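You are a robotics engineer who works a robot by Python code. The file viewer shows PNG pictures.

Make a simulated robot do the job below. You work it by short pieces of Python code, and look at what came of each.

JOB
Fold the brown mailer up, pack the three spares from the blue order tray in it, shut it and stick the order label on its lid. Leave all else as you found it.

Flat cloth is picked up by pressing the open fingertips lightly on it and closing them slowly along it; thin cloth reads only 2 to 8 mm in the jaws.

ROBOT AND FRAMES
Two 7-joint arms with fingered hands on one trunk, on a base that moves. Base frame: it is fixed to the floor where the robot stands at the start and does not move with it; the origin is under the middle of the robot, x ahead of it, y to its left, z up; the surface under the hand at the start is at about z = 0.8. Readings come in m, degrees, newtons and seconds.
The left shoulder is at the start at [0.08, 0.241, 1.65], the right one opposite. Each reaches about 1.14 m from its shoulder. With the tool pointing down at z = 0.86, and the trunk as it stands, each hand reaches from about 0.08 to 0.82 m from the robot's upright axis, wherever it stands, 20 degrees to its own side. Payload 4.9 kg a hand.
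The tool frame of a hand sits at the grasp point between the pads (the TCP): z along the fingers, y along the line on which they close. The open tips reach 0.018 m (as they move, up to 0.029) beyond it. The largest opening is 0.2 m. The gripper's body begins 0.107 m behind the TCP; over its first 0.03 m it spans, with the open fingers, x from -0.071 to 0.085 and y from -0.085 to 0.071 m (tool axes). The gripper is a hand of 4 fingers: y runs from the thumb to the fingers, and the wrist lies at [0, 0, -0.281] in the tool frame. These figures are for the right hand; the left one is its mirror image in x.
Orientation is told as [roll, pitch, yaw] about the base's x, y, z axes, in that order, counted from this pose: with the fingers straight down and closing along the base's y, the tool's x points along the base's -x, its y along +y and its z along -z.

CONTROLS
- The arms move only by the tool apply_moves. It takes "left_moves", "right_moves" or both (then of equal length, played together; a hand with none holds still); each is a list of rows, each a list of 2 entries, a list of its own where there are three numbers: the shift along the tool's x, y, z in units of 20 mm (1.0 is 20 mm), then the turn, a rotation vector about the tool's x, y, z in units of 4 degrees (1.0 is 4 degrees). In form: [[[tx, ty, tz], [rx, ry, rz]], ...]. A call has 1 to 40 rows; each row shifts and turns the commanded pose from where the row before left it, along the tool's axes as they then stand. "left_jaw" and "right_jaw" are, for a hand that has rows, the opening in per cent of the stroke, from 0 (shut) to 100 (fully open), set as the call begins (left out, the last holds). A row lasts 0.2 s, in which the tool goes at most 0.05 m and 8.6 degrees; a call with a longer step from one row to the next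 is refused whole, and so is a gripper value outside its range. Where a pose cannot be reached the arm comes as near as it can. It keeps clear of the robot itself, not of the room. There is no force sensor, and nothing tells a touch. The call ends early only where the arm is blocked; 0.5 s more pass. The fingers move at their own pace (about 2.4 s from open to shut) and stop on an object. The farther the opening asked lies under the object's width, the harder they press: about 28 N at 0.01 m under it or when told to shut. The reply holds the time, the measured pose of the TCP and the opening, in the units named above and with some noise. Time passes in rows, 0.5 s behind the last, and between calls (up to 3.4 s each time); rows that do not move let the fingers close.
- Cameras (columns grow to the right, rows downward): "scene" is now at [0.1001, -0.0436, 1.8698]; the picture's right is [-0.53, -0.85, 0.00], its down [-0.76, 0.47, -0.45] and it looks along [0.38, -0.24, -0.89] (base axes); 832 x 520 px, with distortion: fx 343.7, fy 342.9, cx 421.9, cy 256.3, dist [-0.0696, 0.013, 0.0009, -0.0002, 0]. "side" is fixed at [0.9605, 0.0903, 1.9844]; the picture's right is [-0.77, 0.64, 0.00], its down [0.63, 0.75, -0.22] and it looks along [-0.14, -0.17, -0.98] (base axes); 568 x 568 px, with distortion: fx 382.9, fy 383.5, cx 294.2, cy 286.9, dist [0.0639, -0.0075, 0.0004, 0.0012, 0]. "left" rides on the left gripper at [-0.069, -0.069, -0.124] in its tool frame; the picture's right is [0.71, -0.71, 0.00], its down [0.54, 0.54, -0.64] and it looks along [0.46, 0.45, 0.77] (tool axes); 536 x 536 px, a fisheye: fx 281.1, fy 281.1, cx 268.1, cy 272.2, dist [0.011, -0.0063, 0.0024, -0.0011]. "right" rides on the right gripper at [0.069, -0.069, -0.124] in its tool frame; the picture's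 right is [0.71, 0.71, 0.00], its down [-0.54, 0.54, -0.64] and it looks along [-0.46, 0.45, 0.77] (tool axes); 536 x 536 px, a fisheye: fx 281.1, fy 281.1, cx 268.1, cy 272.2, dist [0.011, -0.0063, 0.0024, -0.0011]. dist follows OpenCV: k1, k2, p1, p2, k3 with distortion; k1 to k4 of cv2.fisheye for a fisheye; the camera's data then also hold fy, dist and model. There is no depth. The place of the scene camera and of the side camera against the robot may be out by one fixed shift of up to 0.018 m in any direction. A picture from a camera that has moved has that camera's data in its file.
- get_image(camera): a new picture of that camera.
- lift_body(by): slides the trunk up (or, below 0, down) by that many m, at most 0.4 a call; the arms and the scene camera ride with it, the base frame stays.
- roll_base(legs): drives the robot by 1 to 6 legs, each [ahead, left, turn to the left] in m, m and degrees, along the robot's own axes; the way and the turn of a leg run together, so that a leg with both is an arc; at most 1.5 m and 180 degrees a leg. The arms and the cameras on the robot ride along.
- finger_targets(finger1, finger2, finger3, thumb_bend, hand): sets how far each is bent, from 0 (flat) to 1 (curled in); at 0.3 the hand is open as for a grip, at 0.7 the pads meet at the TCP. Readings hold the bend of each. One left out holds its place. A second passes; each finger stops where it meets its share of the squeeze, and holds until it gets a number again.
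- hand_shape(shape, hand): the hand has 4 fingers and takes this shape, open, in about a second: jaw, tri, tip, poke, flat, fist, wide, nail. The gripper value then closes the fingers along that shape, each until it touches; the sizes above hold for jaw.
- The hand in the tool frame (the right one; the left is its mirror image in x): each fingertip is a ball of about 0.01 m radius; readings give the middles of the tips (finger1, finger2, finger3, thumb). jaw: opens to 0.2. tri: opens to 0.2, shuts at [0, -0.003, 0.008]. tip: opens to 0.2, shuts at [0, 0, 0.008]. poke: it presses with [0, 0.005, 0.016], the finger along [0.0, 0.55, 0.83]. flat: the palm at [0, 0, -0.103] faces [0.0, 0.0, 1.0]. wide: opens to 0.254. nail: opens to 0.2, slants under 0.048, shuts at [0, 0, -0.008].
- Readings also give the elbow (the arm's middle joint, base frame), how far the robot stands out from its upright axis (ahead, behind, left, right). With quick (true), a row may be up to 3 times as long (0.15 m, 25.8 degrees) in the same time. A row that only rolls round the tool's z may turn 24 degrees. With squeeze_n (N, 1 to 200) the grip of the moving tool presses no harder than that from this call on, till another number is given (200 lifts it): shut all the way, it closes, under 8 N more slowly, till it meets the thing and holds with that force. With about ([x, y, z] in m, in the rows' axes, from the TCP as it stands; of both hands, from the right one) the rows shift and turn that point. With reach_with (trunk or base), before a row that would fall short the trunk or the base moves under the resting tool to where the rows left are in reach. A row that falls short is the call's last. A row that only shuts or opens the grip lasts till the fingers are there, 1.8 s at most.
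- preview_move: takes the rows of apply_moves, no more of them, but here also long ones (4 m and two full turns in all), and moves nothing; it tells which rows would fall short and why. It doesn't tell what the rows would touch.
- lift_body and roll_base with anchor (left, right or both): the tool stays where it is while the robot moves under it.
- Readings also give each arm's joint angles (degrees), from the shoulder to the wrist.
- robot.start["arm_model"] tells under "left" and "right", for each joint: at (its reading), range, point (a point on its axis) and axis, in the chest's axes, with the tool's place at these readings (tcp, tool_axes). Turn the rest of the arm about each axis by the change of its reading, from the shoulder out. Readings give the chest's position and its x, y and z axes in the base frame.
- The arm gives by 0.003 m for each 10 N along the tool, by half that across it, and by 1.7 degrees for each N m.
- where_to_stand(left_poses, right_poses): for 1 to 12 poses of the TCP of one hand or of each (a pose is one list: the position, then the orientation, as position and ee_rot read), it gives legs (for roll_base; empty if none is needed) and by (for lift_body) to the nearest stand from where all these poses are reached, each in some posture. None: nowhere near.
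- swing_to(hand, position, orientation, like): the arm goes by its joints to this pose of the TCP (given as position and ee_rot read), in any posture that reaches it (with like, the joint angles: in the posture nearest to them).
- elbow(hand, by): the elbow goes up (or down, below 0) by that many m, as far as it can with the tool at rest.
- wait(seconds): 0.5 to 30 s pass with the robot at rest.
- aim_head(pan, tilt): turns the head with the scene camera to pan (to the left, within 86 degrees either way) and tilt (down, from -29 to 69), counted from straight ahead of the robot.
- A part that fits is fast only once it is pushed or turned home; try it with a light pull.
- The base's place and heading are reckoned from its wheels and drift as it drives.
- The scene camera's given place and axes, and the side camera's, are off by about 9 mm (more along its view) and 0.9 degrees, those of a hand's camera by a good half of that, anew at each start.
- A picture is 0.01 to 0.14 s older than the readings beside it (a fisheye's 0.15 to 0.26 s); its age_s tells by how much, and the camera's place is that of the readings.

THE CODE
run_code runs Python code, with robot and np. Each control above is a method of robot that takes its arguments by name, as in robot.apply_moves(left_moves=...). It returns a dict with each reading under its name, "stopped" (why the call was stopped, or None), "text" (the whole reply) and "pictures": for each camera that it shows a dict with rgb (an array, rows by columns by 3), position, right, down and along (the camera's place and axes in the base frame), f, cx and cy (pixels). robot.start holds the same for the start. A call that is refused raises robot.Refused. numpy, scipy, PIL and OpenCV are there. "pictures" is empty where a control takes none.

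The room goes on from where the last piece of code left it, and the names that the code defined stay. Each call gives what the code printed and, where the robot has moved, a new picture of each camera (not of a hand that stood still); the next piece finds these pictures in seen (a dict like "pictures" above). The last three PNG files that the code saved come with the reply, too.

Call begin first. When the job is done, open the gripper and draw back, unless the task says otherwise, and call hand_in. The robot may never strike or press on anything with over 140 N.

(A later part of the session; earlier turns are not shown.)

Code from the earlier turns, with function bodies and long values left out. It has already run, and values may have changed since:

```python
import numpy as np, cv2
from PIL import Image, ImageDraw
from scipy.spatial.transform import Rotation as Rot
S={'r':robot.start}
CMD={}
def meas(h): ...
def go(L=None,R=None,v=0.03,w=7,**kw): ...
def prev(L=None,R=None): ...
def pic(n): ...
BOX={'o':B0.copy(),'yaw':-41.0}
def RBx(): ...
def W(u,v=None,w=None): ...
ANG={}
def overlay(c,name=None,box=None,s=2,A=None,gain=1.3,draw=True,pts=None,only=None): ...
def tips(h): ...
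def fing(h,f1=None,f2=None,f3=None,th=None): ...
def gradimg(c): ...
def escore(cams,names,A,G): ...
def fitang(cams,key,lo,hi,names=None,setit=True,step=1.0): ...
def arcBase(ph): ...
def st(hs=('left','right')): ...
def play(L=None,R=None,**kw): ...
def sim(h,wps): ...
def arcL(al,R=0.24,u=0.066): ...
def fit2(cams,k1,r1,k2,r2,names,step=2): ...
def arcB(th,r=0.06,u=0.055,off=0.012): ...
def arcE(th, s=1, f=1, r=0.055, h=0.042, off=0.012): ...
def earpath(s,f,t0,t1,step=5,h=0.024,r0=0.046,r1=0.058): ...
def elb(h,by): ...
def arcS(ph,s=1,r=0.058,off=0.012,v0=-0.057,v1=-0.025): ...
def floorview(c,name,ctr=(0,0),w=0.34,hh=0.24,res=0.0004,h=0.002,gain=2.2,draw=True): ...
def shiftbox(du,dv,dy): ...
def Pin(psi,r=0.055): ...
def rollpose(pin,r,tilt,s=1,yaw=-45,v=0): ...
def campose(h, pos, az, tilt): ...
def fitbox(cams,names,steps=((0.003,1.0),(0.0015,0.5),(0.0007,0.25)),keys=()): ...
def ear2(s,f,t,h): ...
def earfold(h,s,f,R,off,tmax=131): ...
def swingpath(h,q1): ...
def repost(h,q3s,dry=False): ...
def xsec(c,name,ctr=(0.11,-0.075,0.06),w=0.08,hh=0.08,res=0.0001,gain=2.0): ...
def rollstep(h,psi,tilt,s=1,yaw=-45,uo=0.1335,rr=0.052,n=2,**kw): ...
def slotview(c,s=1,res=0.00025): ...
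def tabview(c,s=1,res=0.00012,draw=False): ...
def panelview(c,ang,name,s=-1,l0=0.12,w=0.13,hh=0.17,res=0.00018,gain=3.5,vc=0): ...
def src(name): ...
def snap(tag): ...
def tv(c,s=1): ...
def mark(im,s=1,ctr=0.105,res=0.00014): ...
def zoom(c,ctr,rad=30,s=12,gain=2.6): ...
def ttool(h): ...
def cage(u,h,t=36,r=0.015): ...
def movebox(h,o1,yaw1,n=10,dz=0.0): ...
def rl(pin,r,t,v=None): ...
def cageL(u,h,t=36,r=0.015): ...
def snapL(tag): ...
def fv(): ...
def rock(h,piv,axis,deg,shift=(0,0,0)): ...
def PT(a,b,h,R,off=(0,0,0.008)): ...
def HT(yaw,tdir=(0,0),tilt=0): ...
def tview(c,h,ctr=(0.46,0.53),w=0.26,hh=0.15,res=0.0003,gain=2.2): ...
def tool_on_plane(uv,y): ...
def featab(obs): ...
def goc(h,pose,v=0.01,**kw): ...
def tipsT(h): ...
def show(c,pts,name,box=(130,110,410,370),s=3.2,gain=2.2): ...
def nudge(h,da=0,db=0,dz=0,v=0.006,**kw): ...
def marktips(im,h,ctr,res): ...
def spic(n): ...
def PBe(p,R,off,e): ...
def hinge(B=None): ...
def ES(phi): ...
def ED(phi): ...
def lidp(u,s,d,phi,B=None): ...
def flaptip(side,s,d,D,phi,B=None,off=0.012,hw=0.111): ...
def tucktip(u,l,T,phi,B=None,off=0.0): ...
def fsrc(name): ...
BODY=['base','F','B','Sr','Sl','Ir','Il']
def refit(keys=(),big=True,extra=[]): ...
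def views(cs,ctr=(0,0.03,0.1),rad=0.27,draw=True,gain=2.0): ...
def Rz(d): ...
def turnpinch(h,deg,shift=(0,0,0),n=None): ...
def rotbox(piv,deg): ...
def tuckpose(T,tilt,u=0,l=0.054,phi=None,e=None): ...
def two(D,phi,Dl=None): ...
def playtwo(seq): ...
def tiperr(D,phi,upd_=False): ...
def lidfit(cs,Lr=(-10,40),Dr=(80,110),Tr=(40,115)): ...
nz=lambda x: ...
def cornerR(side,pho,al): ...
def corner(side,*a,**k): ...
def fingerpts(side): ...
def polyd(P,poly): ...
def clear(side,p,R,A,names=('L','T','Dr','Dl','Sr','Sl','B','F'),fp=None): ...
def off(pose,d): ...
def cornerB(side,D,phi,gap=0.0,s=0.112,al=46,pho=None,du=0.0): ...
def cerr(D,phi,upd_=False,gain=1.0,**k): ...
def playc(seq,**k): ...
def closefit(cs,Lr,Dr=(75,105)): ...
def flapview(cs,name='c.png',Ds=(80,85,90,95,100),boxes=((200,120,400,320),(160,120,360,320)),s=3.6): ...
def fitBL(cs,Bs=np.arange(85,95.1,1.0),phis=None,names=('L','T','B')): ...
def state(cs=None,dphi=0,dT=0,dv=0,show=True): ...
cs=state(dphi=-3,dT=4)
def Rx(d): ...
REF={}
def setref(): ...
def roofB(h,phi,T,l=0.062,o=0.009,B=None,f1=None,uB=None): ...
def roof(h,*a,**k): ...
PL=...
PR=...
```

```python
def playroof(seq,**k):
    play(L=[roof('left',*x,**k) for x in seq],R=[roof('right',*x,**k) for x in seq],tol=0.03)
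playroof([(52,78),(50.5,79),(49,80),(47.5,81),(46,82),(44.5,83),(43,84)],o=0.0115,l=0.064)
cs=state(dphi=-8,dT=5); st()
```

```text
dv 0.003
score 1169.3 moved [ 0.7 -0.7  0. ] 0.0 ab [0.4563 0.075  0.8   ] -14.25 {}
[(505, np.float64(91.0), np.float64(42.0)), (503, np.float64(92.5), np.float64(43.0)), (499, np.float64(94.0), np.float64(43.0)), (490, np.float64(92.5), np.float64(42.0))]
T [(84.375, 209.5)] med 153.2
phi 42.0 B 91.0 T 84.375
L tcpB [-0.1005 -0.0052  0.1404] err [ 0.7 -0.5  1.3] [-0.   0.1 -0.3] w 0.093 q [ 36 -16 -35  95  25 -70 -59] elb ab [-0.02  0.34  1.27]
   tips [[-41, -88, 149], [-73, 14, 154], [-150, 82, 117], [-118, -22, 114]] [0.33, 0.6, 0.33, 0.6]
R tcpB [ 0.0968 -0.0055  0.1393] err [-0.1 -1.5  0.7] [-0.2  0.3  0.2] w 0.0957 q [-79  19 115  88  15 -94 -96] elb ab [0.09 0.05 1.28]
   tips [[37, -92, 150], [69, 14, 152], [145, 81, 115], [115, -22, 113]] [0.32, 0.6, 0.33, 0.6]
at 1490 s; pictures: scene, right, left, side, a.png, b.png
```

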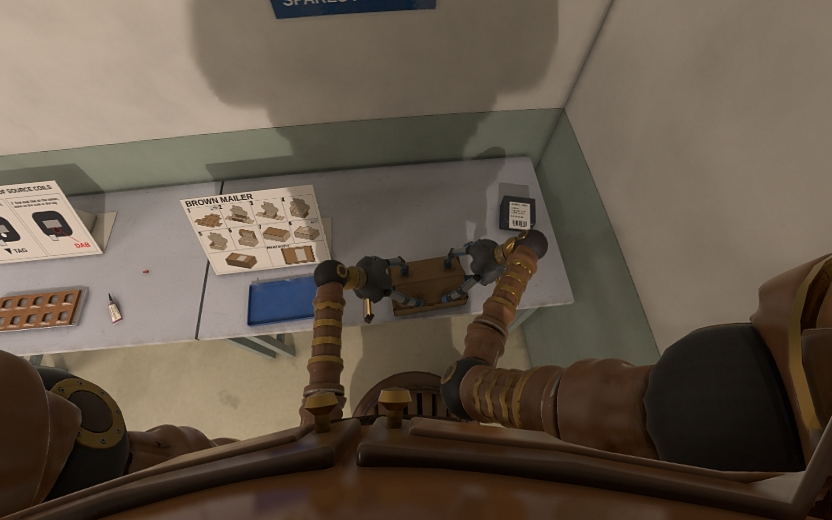

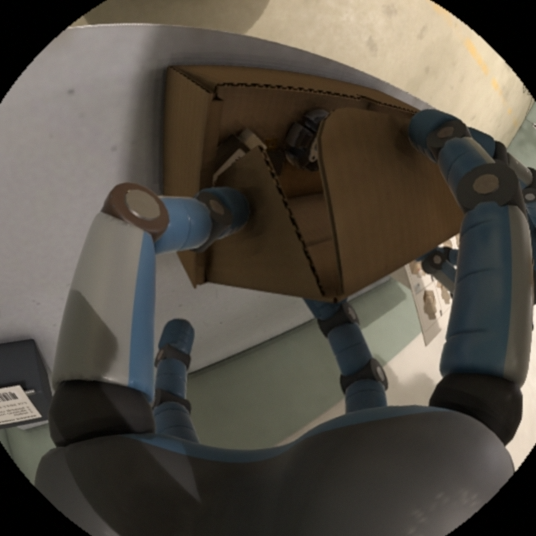

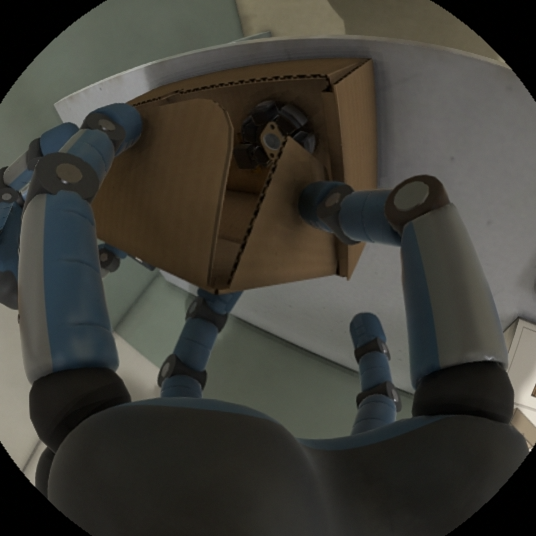

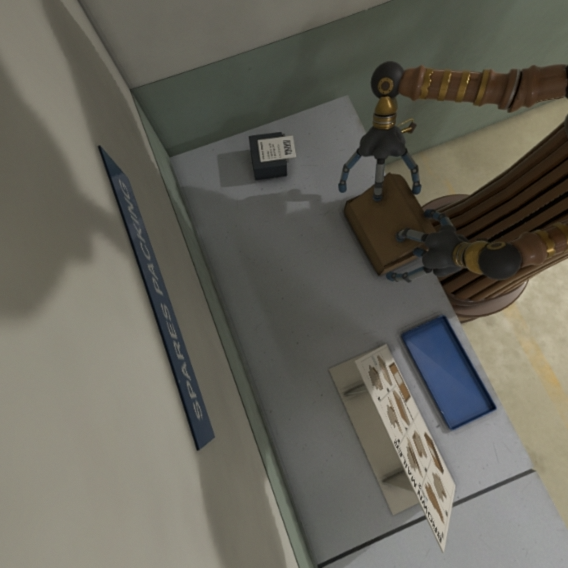

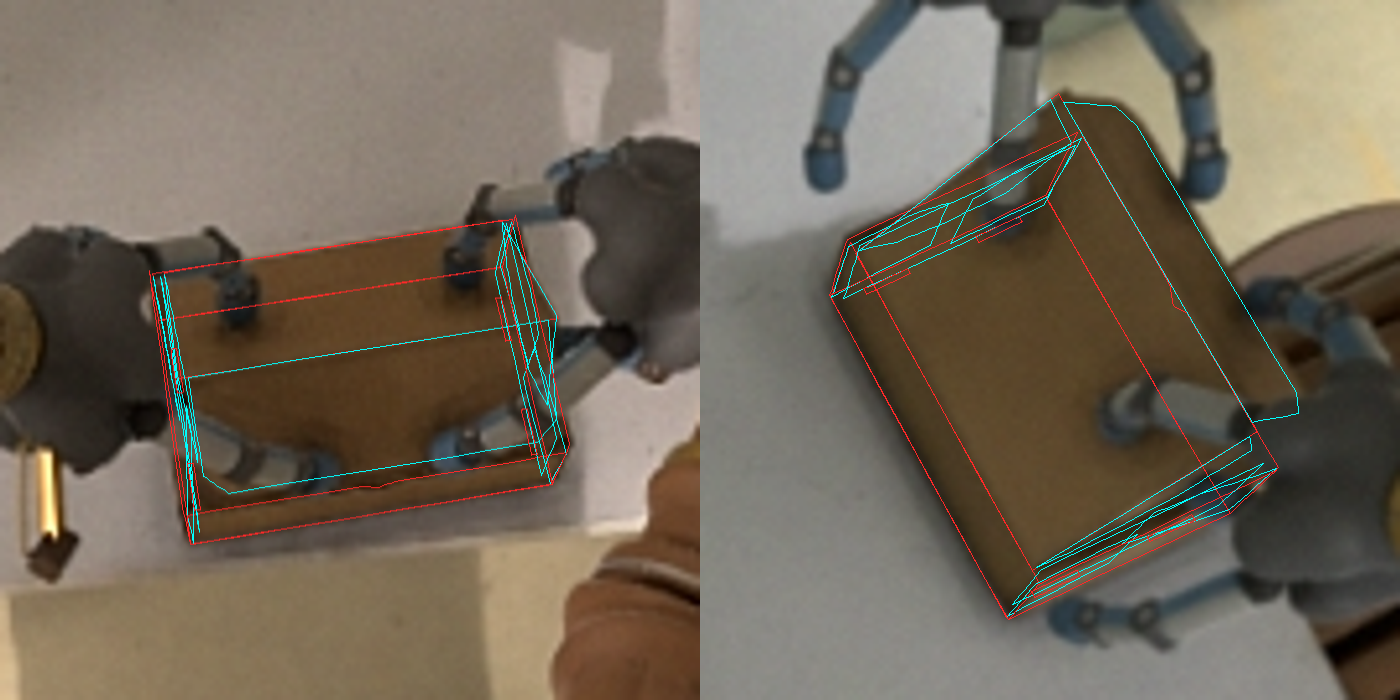

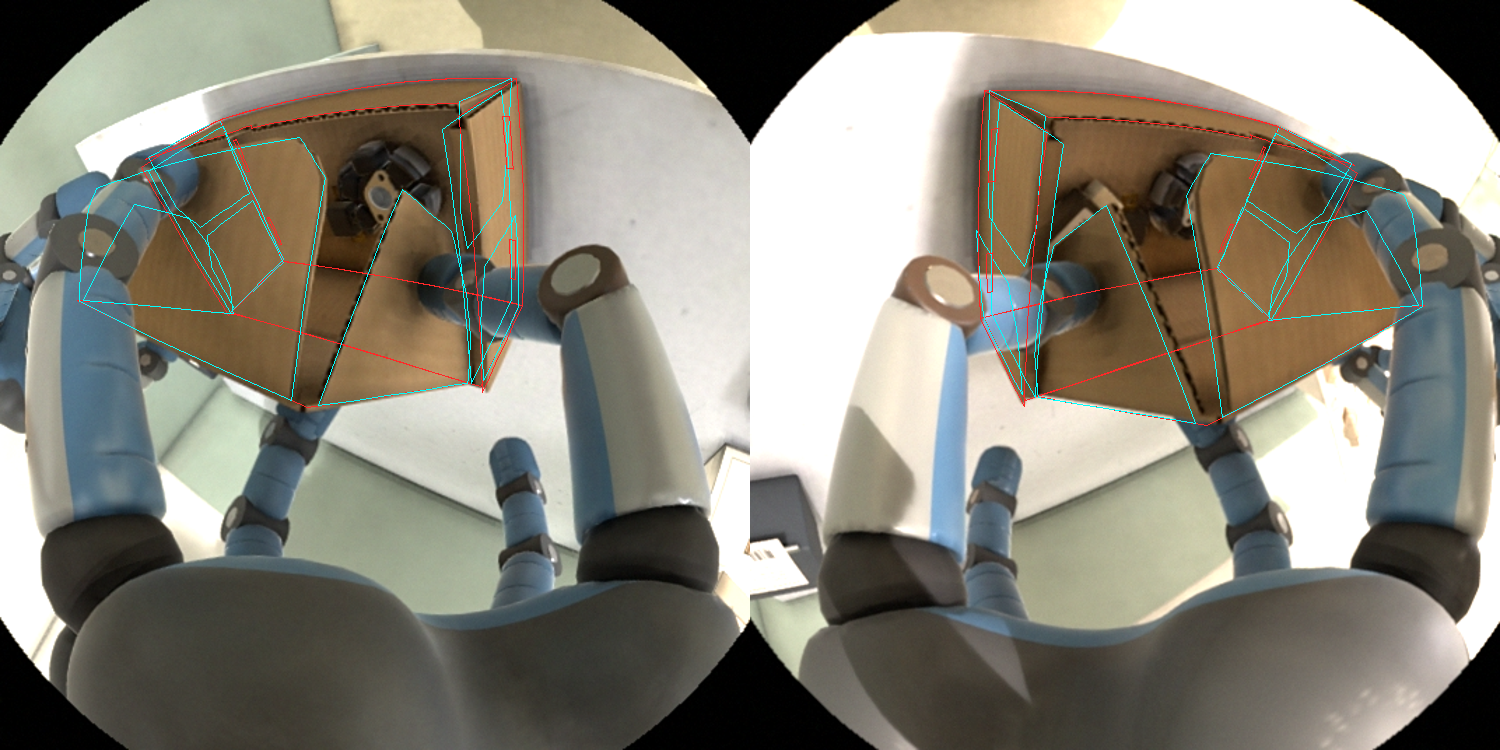

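```python
fing('left',th=0.42); fing('right',th=0.42)
fing('left',f1=0.37); fing('right',f1=0.37)
cs=state(dphi=0,dT=6); st()
for h in ('left','right'): print(np.round(np.array(S['r'][h+'_fingertips'])*1000).tolist())
```

```text
dv -0.0
score 1310.1 moved [-1.5 -0.   0. ] 0.0 ab [0.4562 0.0765 0.8   ] -14.25 {}
[(544, np.float64(92.5), np.float64(42.0)), (535, np.float64(91.0), np.float64(42.0)), (519, np.float64(94.0), np.float64(43.0)), (506, np.float64(92.5), np.float64(43.0))]
T [(90.375, 216.3), (105.375, 125.7)] med 160.7
phi 42.0 B 92.5 T 90.375
L tcpB [-0.0979 -0.0062  0.1404] err [ 1.8 -1.4  1.3] [-0.   0.1 -0.3] w 0.107 q [ 36 -16 -35  95  25 -70 -59] elb ab [-0.03  0.34  1.27]
   tips [[-45, -81, 149], [-71, 14, 154], [-147, 81, 117], [-146, -47, 89]] [0.37, 0.6, 0.33, 0.43]
R tcpB [ 0.0974 -0.0058  0.1396] err [-1.  -1.8  1. ] [-0.3  0.4  0.2] w 0.1057 q [-79  19 115  88  15 -95 -96] elb ab [0.09 0.05 1.28]
   tips [[46, -80, 149], [71, 14, 152], [146, 81, 116], [146, -46, 88]] [0.38, 0.6, 0.33, 0.42]
[[-92.0, 0.0, 8.0], [0.0, 35.0, 8.0], [102.0, 0.0, 9.0], [0.0, -81.0, 8.0]]
[[90.0, 0.0, 8.0], [-1.0, 35.0, 8.0], [-102.0, 1.0, 8.0], [-0.0, -81.0, 7.0]]
at 1496 s; pictures: scene, right, left, side, a.png, b.png
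```

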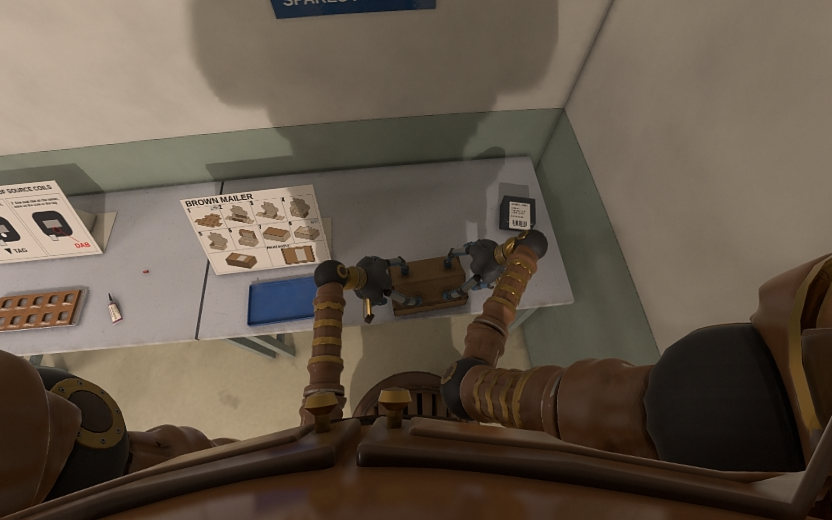

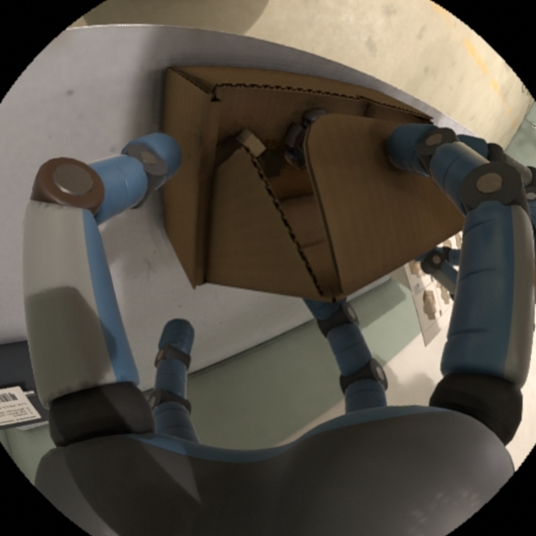

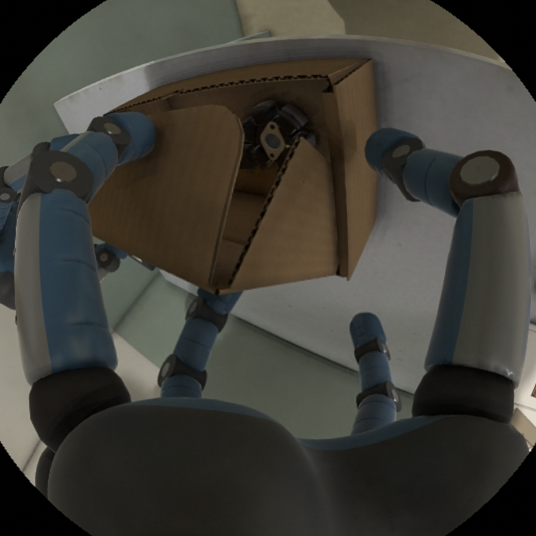

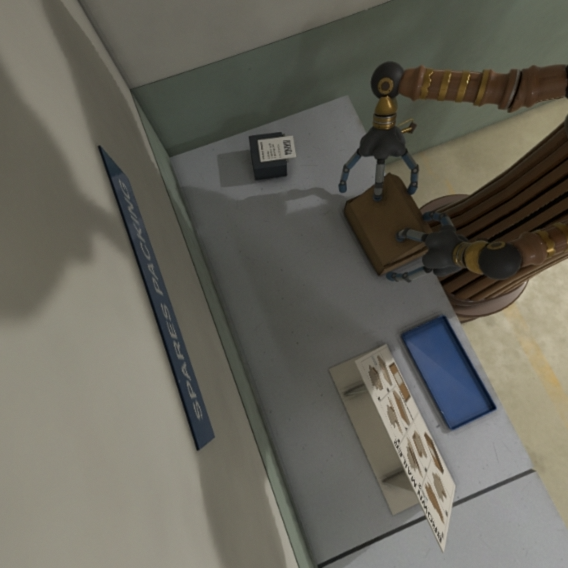

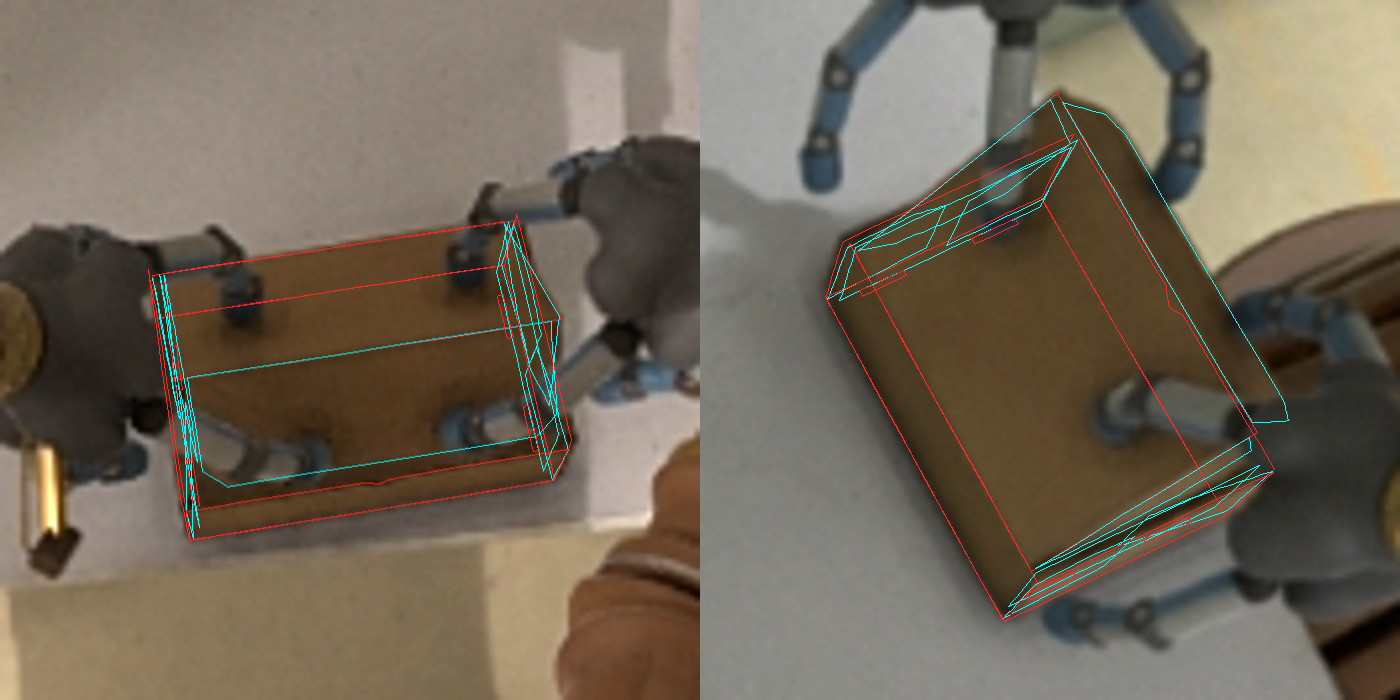

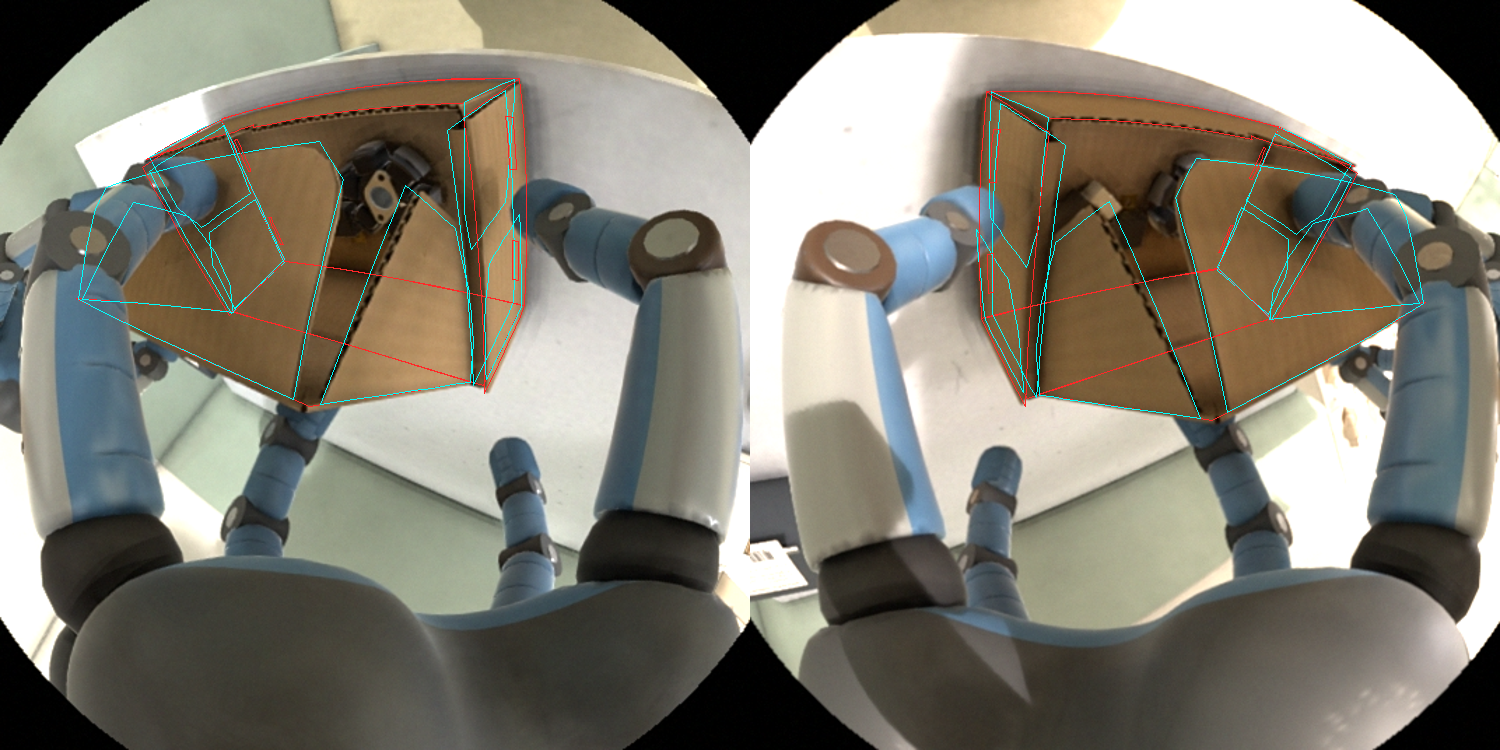

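```python
setref(); ANG['B']=92.0; ANG['L']=180-92-42
for phi,T in ((42,90),(38,95),(33,100),(28,101),(24,101)):
    p,R,s,ang,t=roofB('right',phi,T,o=0.0115,l=0.058); print(phi,T,'s',round(s,3),'rot',round(ang,1),np.round((t@R.T+p)*1000).astype(int).tolist(),np.round(tucktip(0,0.075,T,phi),3))
playroof([(41,92),(40,93.5),(38.5,95),(37,96.5),(35.5,98),(34,99)],o=0.0115,l=0.058)
cs=state(dphi=-8,dT=8); st(); print(np.round(tucktip(0,0.075,ANG['T'],180-ANG['B']-ANG['L']),4))
```

```text
42 90 s 0.098 rot 3.4 [[46, -83, 146], [71, 11, 155], [146, 80, 122], [146, -46, 87]] [ 0.    -0.085  0.126]
38 95 s 0.094 rot 8.2 [[46, -83, 131], [71, 10, 148], [146, 81, 121], [146, -42, 76]] [ 0.    -0.083  0.11 ]
33 100 s 0.089 rot 13.4 [[46, -83, 114], [71, 8, 139], [146, 82, 119], [146, -36, 63]] [ 0.    -0.079  0.094]
28 101 s 0.088 rot 18.5 [[46, -84, 99], [71, 4, 132], [146, 79, 119], [146, -33, 52]] [ 0.    -0.078  0.08 ]
24 101 s 0.088 rot 22.5 [[46, -85, 88], [71, 1, 127], [146, 76, 119], [146, -31, 45]] [ 0.    -0.078  0.069]
dv -0.0
score 1257.6 moved [-0.   1.5  0. ] -0.25 ab [0.4577 0.0766 0.8   ] -14.5 {}
[(569, np.float64(92.5), np.float64(32.0)), (536, np.float64(94.0), np.float64(33.0)), (522, np.float64(94.0), np.float64(32.0)), (521, np.float64(92.5), np.float64(33.0))]
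T [(97.375, 239.3), (88.375, 206.8)] med 178.5
phi 32.0 B 92.5 T 97.375
L tcpB [-0.0992 -0.008   0.1231] err [0.4 0.  1.2] [-0.3 -0.4 -0.2] w 0.1074 q [ 19 -18 -21  94  31 -54 -65] elb ab [-0.05  0.37  1.27]
   tips [[-45, -84, 118], [-72, 9, 140], [-149, 81, 116], [-147, -39, 65]] [0.37, 0.6, 0.33, 0.43]
R tcpB [ 0.0977 -0.0099  0.124 ] err [-0.7 -2.   1.1] [-0.2  0.3 -0.1] w 0.1073 q [ -84   23  128   89   21  -88 -112] elb ab [0.07 0.07 1.28]
   tips [[45, -86, 117], [71, 7, 141], [146, 80, 119], [145, -38, 66]] [0.37, 0.6, 0.33, 0.43]
[ 0.     -0.083   0.0922]
at 1499 s; pictures: scene, right, left, side, a.png, b.png
```

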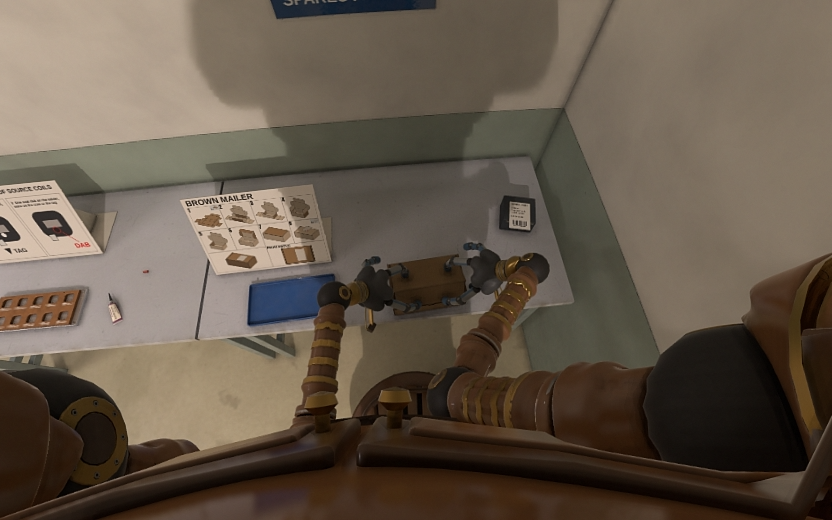

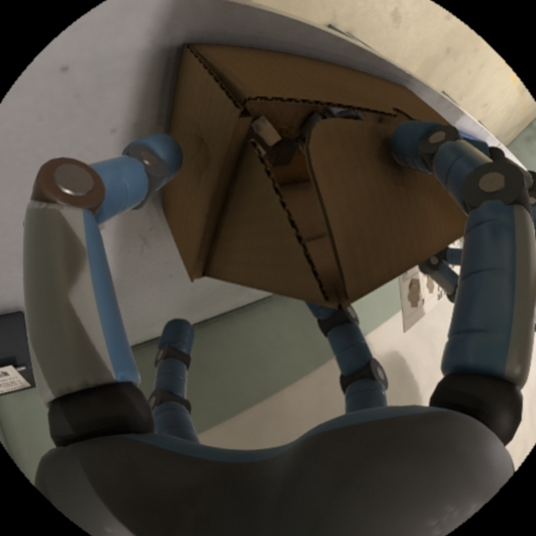

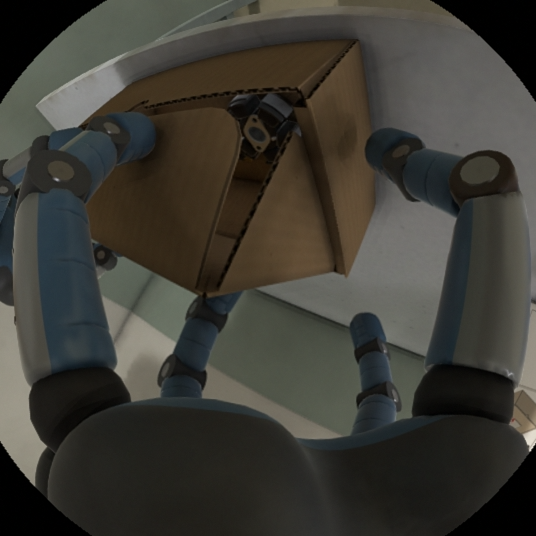

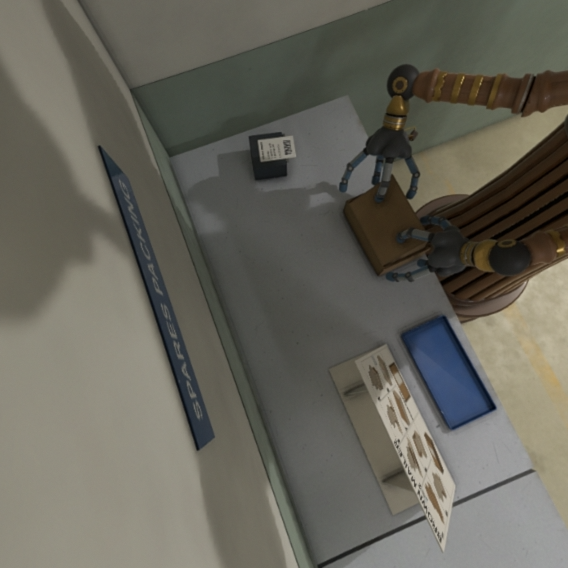

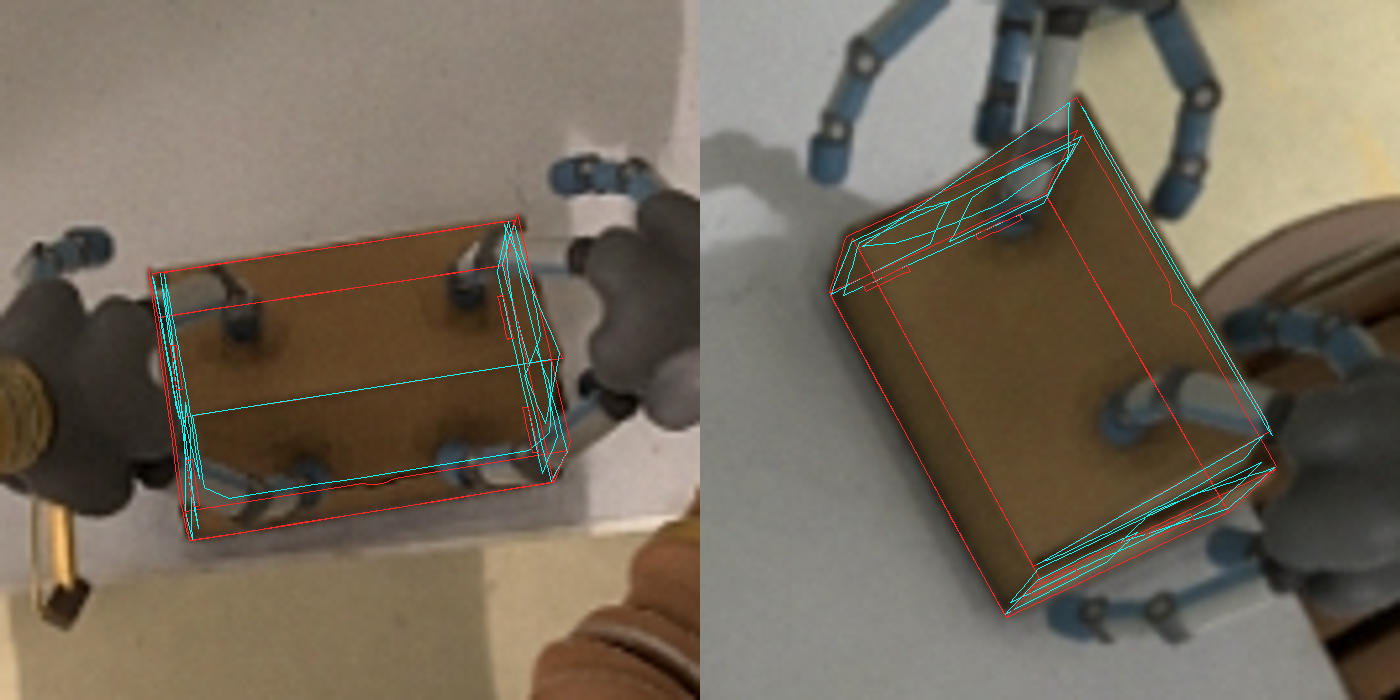

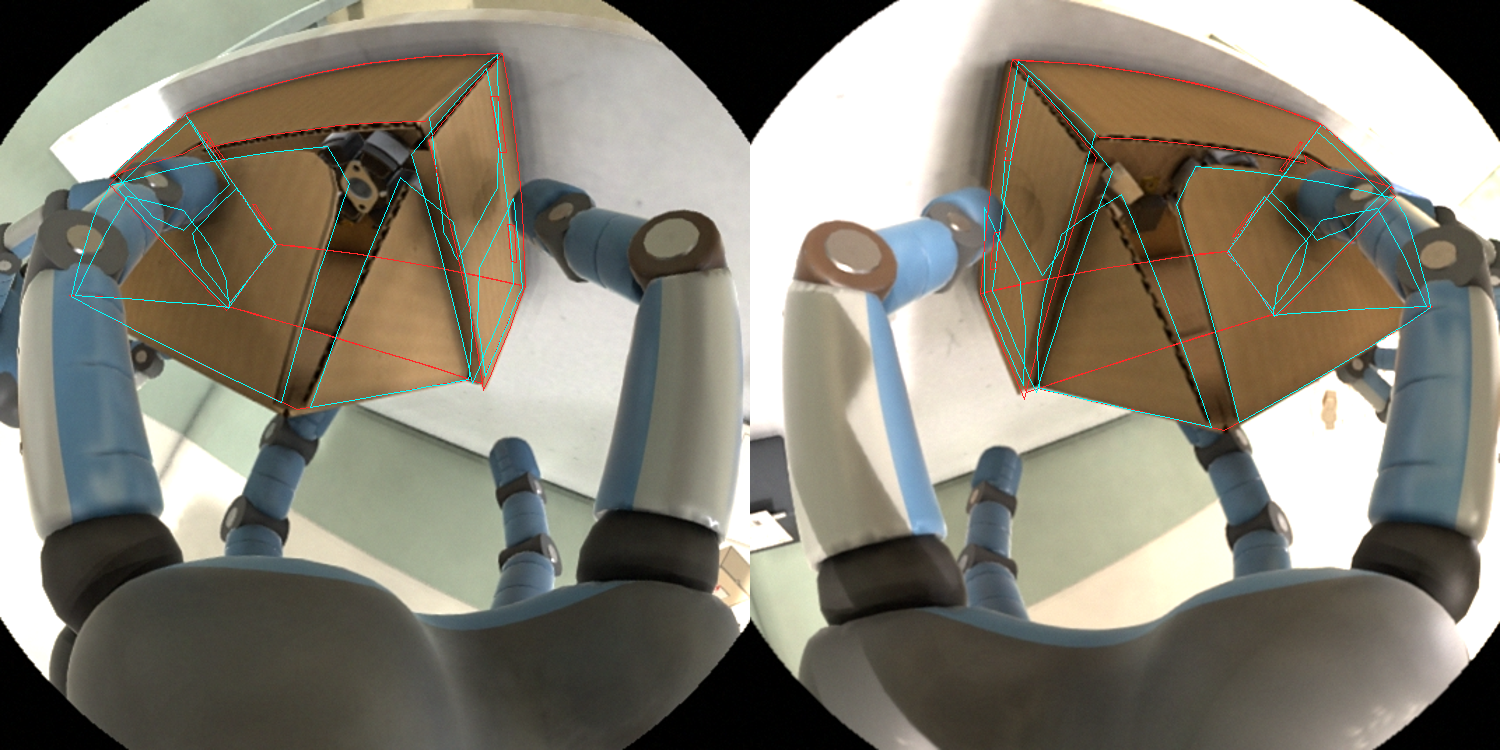

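```python
fing('left',f1=0.395); fing('right',f1=0.395)
cs=state(dphi=0,dT=4,show=False); st(); print(np.round(tucktip(0,0.075,ANG['T'],180-ANG['B']-ANG['L']),4))
def tuckview(cs,name='c.png'):
    ims=[]
    for c,box in ((cs[2],(130,60,330,180)),(cs[3],(220,65,420,185))):
        a=overlay(c,None,box,3.6,gain=2.6,draw=False); b=overlay(c,None,box,3.6,gain=2.6,only=['T','F']); ims.append(np.vstack([a,b]))
    Image.fromarray(np.hstack(ims)).save(name)
tuckview(cs)
```

```text
dv 0.003
score 1321.8 moved [0.  1.5 0. ] -1.0 ab [0.4622 0.0769 0.8   ] -15.5 {}
[(545, np.float64(92.5), np.float64(31.0)), (523, np.float64(94.0), np.float64(32.0)), (522, np.float64(92.5), np.float64(32.0)), (521, np.float64(91.0), np.float64(31.0))]
T [(90.375, 215.3), (98.375, 205.5), (107.375, 158.1)] med 158.3
phi 31.0 B 92.5 T 90.375
L tcpB [-0.0999 -0.0155  0.1222] err [-0.5 -1.3  0.3] [-0.2 -0.3 -0.2] w 0.1025 q [ 19 -18 -21  94  30 -54 -65] elb ab [-0.06  0.36  1.27]
   tips [[-48, -84, 116], [-73, 3, 139], [-151, 73, 115], [-147, -47, 64]] [0.39, 0.59, 0.33, 0.43]
R tcpB [ 0.098  -0.0129  0.1241] err [-0.6 -2.2  1.2] [-0.3  0.3 -0.1] w 0.1019 q [ -84   23  128   89   21  -88 -112] elb ab [0.07 0.07 1.28]
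   tips [[49, -84, 116], [71, 3, 141], [145, 78, 119], [145, -40, 66]] [0.4, 0.6, 0.33, 0.43]
[ 0.     -0.0913  0.0936]
at 1502 s; pictures: scene, right, left, side, c.png
```

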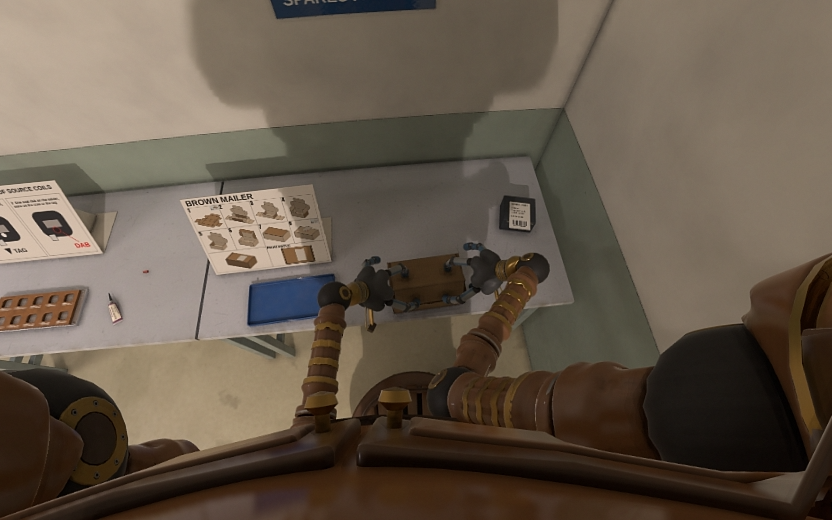

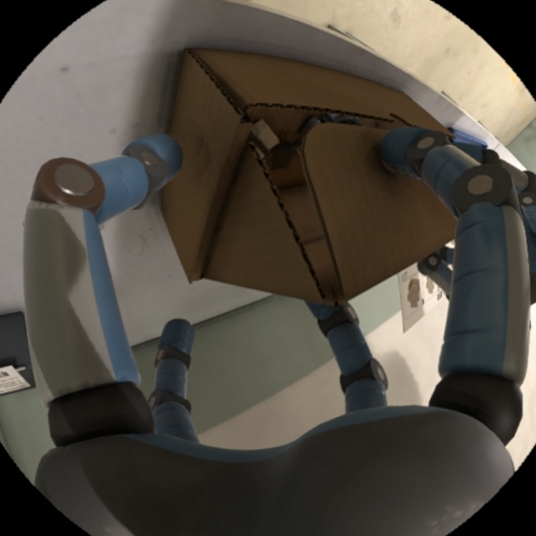

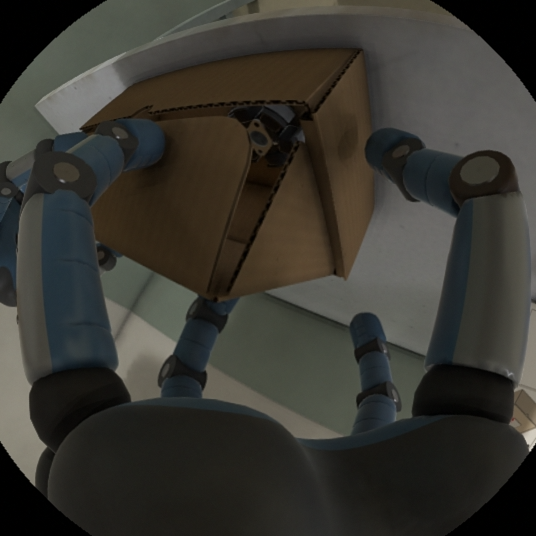

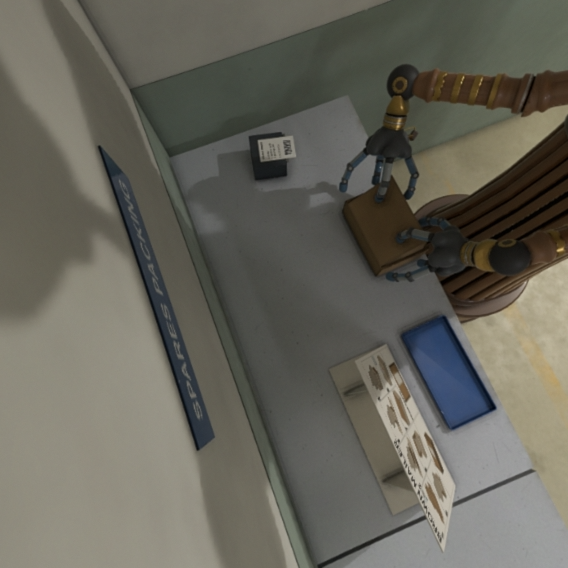

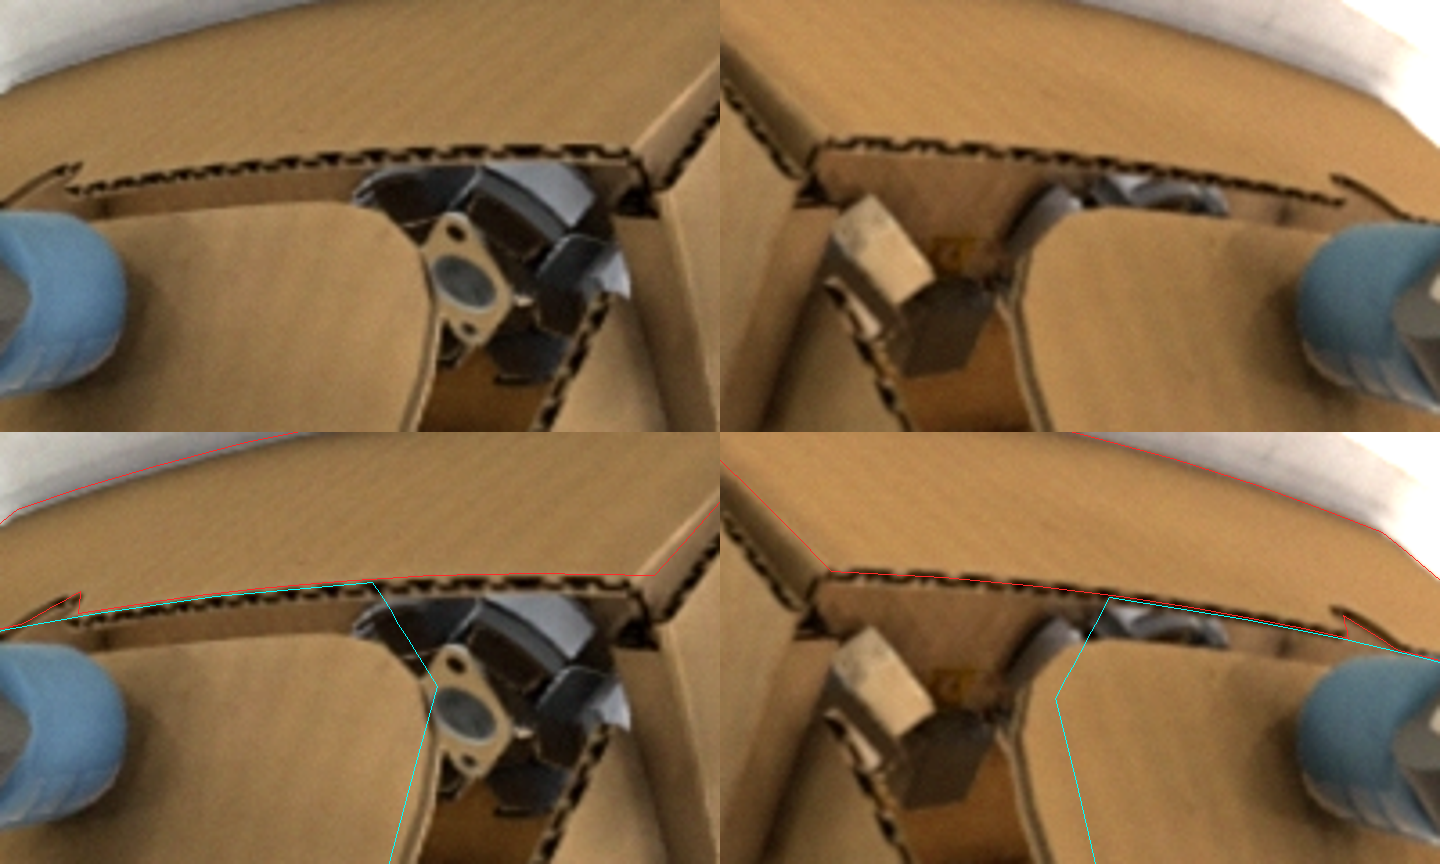

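```python
ANG['T']=98.4
def both(dl,dr,v=0.003):
    pl,Rl=CMD['left']; pr,Rr=CMD['right']
    go(L=[(pl+RBx()@np.array(dl,float),Rl)],R=[(pr+RBx()@np.array(dr,float),Rr)],v=v)
def thumbs():
    for h in ('left','right'): print(h,'tipsB',np.round(tips(h)*1000,1).tolist(),'thumb in tool',np.round(np.array(S['r'][h+'_fingertips'][3])*1000,1),'err',np.round(RBx().T@(meas(h)[0]-CMD[h][0])*1000,1))
thumbs()
both((0.012,0,0),(-0.010,0,0)); thumbs()
both((0.003,0,0),(-0.003,0,0)); thumbs()
both((0.002,0,0),(-0.002,0,0)); thumbs()
cs=[spic('scene'),pic('side'),pic('left'),pic('right')]; views(cs,ctr=(0,0,0.08),rad=0.22); tuckview(cs)
```

```text
left tipsB [[-47.8, -84.0, 115.7], [-73.0, 3.3, 139.1], [-151.2, 73.0, 115.3], [-147.2, -46.7, 64.0]] thumb in tool [  0.  -80.9   7.5] err [-0.5 -1.3  0.3]
right tipsB [[49.0, -83.6, 115.5], [70.6, 3.3, 140.6], [144.6, 78.0, 119.4], [145.3, -40.0, 65.7]] thumb in tool [  0.  -79.5   8.4] err [-0.6 -2.2  1.2]
left tipsB [[-36.5, -82.5, 115.7], [-60.1, 4.7, 140.7], [-138.1, 74.6, 116.9], [-134.3, -45.1, 65.5]] thumb in tool [  0.  -80.9   7.5] err [0.4 0.2 1.9]
right tipsB [[39.5, -83.3, 116.0], [60.7, 4.4, 138.8], [134.8, 79.0, 117.5], [135.4, -39.1, 64.0]] thumb in tool [  0.  -79.5   8.4] err [-0.6 -1.1 -0.6]
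left tipsB [[-33.1, -83.3, 114.2], [-56.8, 4.0, 139.2], [-134.8, 73.9, 115.4], [-131.1, -45.9, 64.1]] thumb in tool [  0.  -80.9   7.5] err [ 0.7 -0.5  0.4]
right tipsB [[37.1, -83.8, 117.3], [58.2, 3.9, 140.1], [132.3, 78.5, 118.8], [132.9, -39.6, 65.3]] thumb in tool [  0.  -79.5   8.4] err [-0.  -1.6  0.7]
left tipsB [[-31.2, -86.2, 114.9], [-55.3, 3.7, 138.8], [-133.4, 73.7, 115.3], [-129.4, -45.7, 63.3]] thumb in tool [  0.  -80.8   8.1] err [ 0.1 -0.7 -0. ]
right tipsB [[36.2, -84.7, 116.8], [56.8, 3.1, 139.9], [130.6, 78.1, 119.3], [131.9, -39.5, 64.3]] thumb in tool [ -0.1 -80.    9.7] err [ 0.7 -2.2  0.7]
at 1506 s; pictures: scene, right, left, side, a.png, b.png, c.png
```

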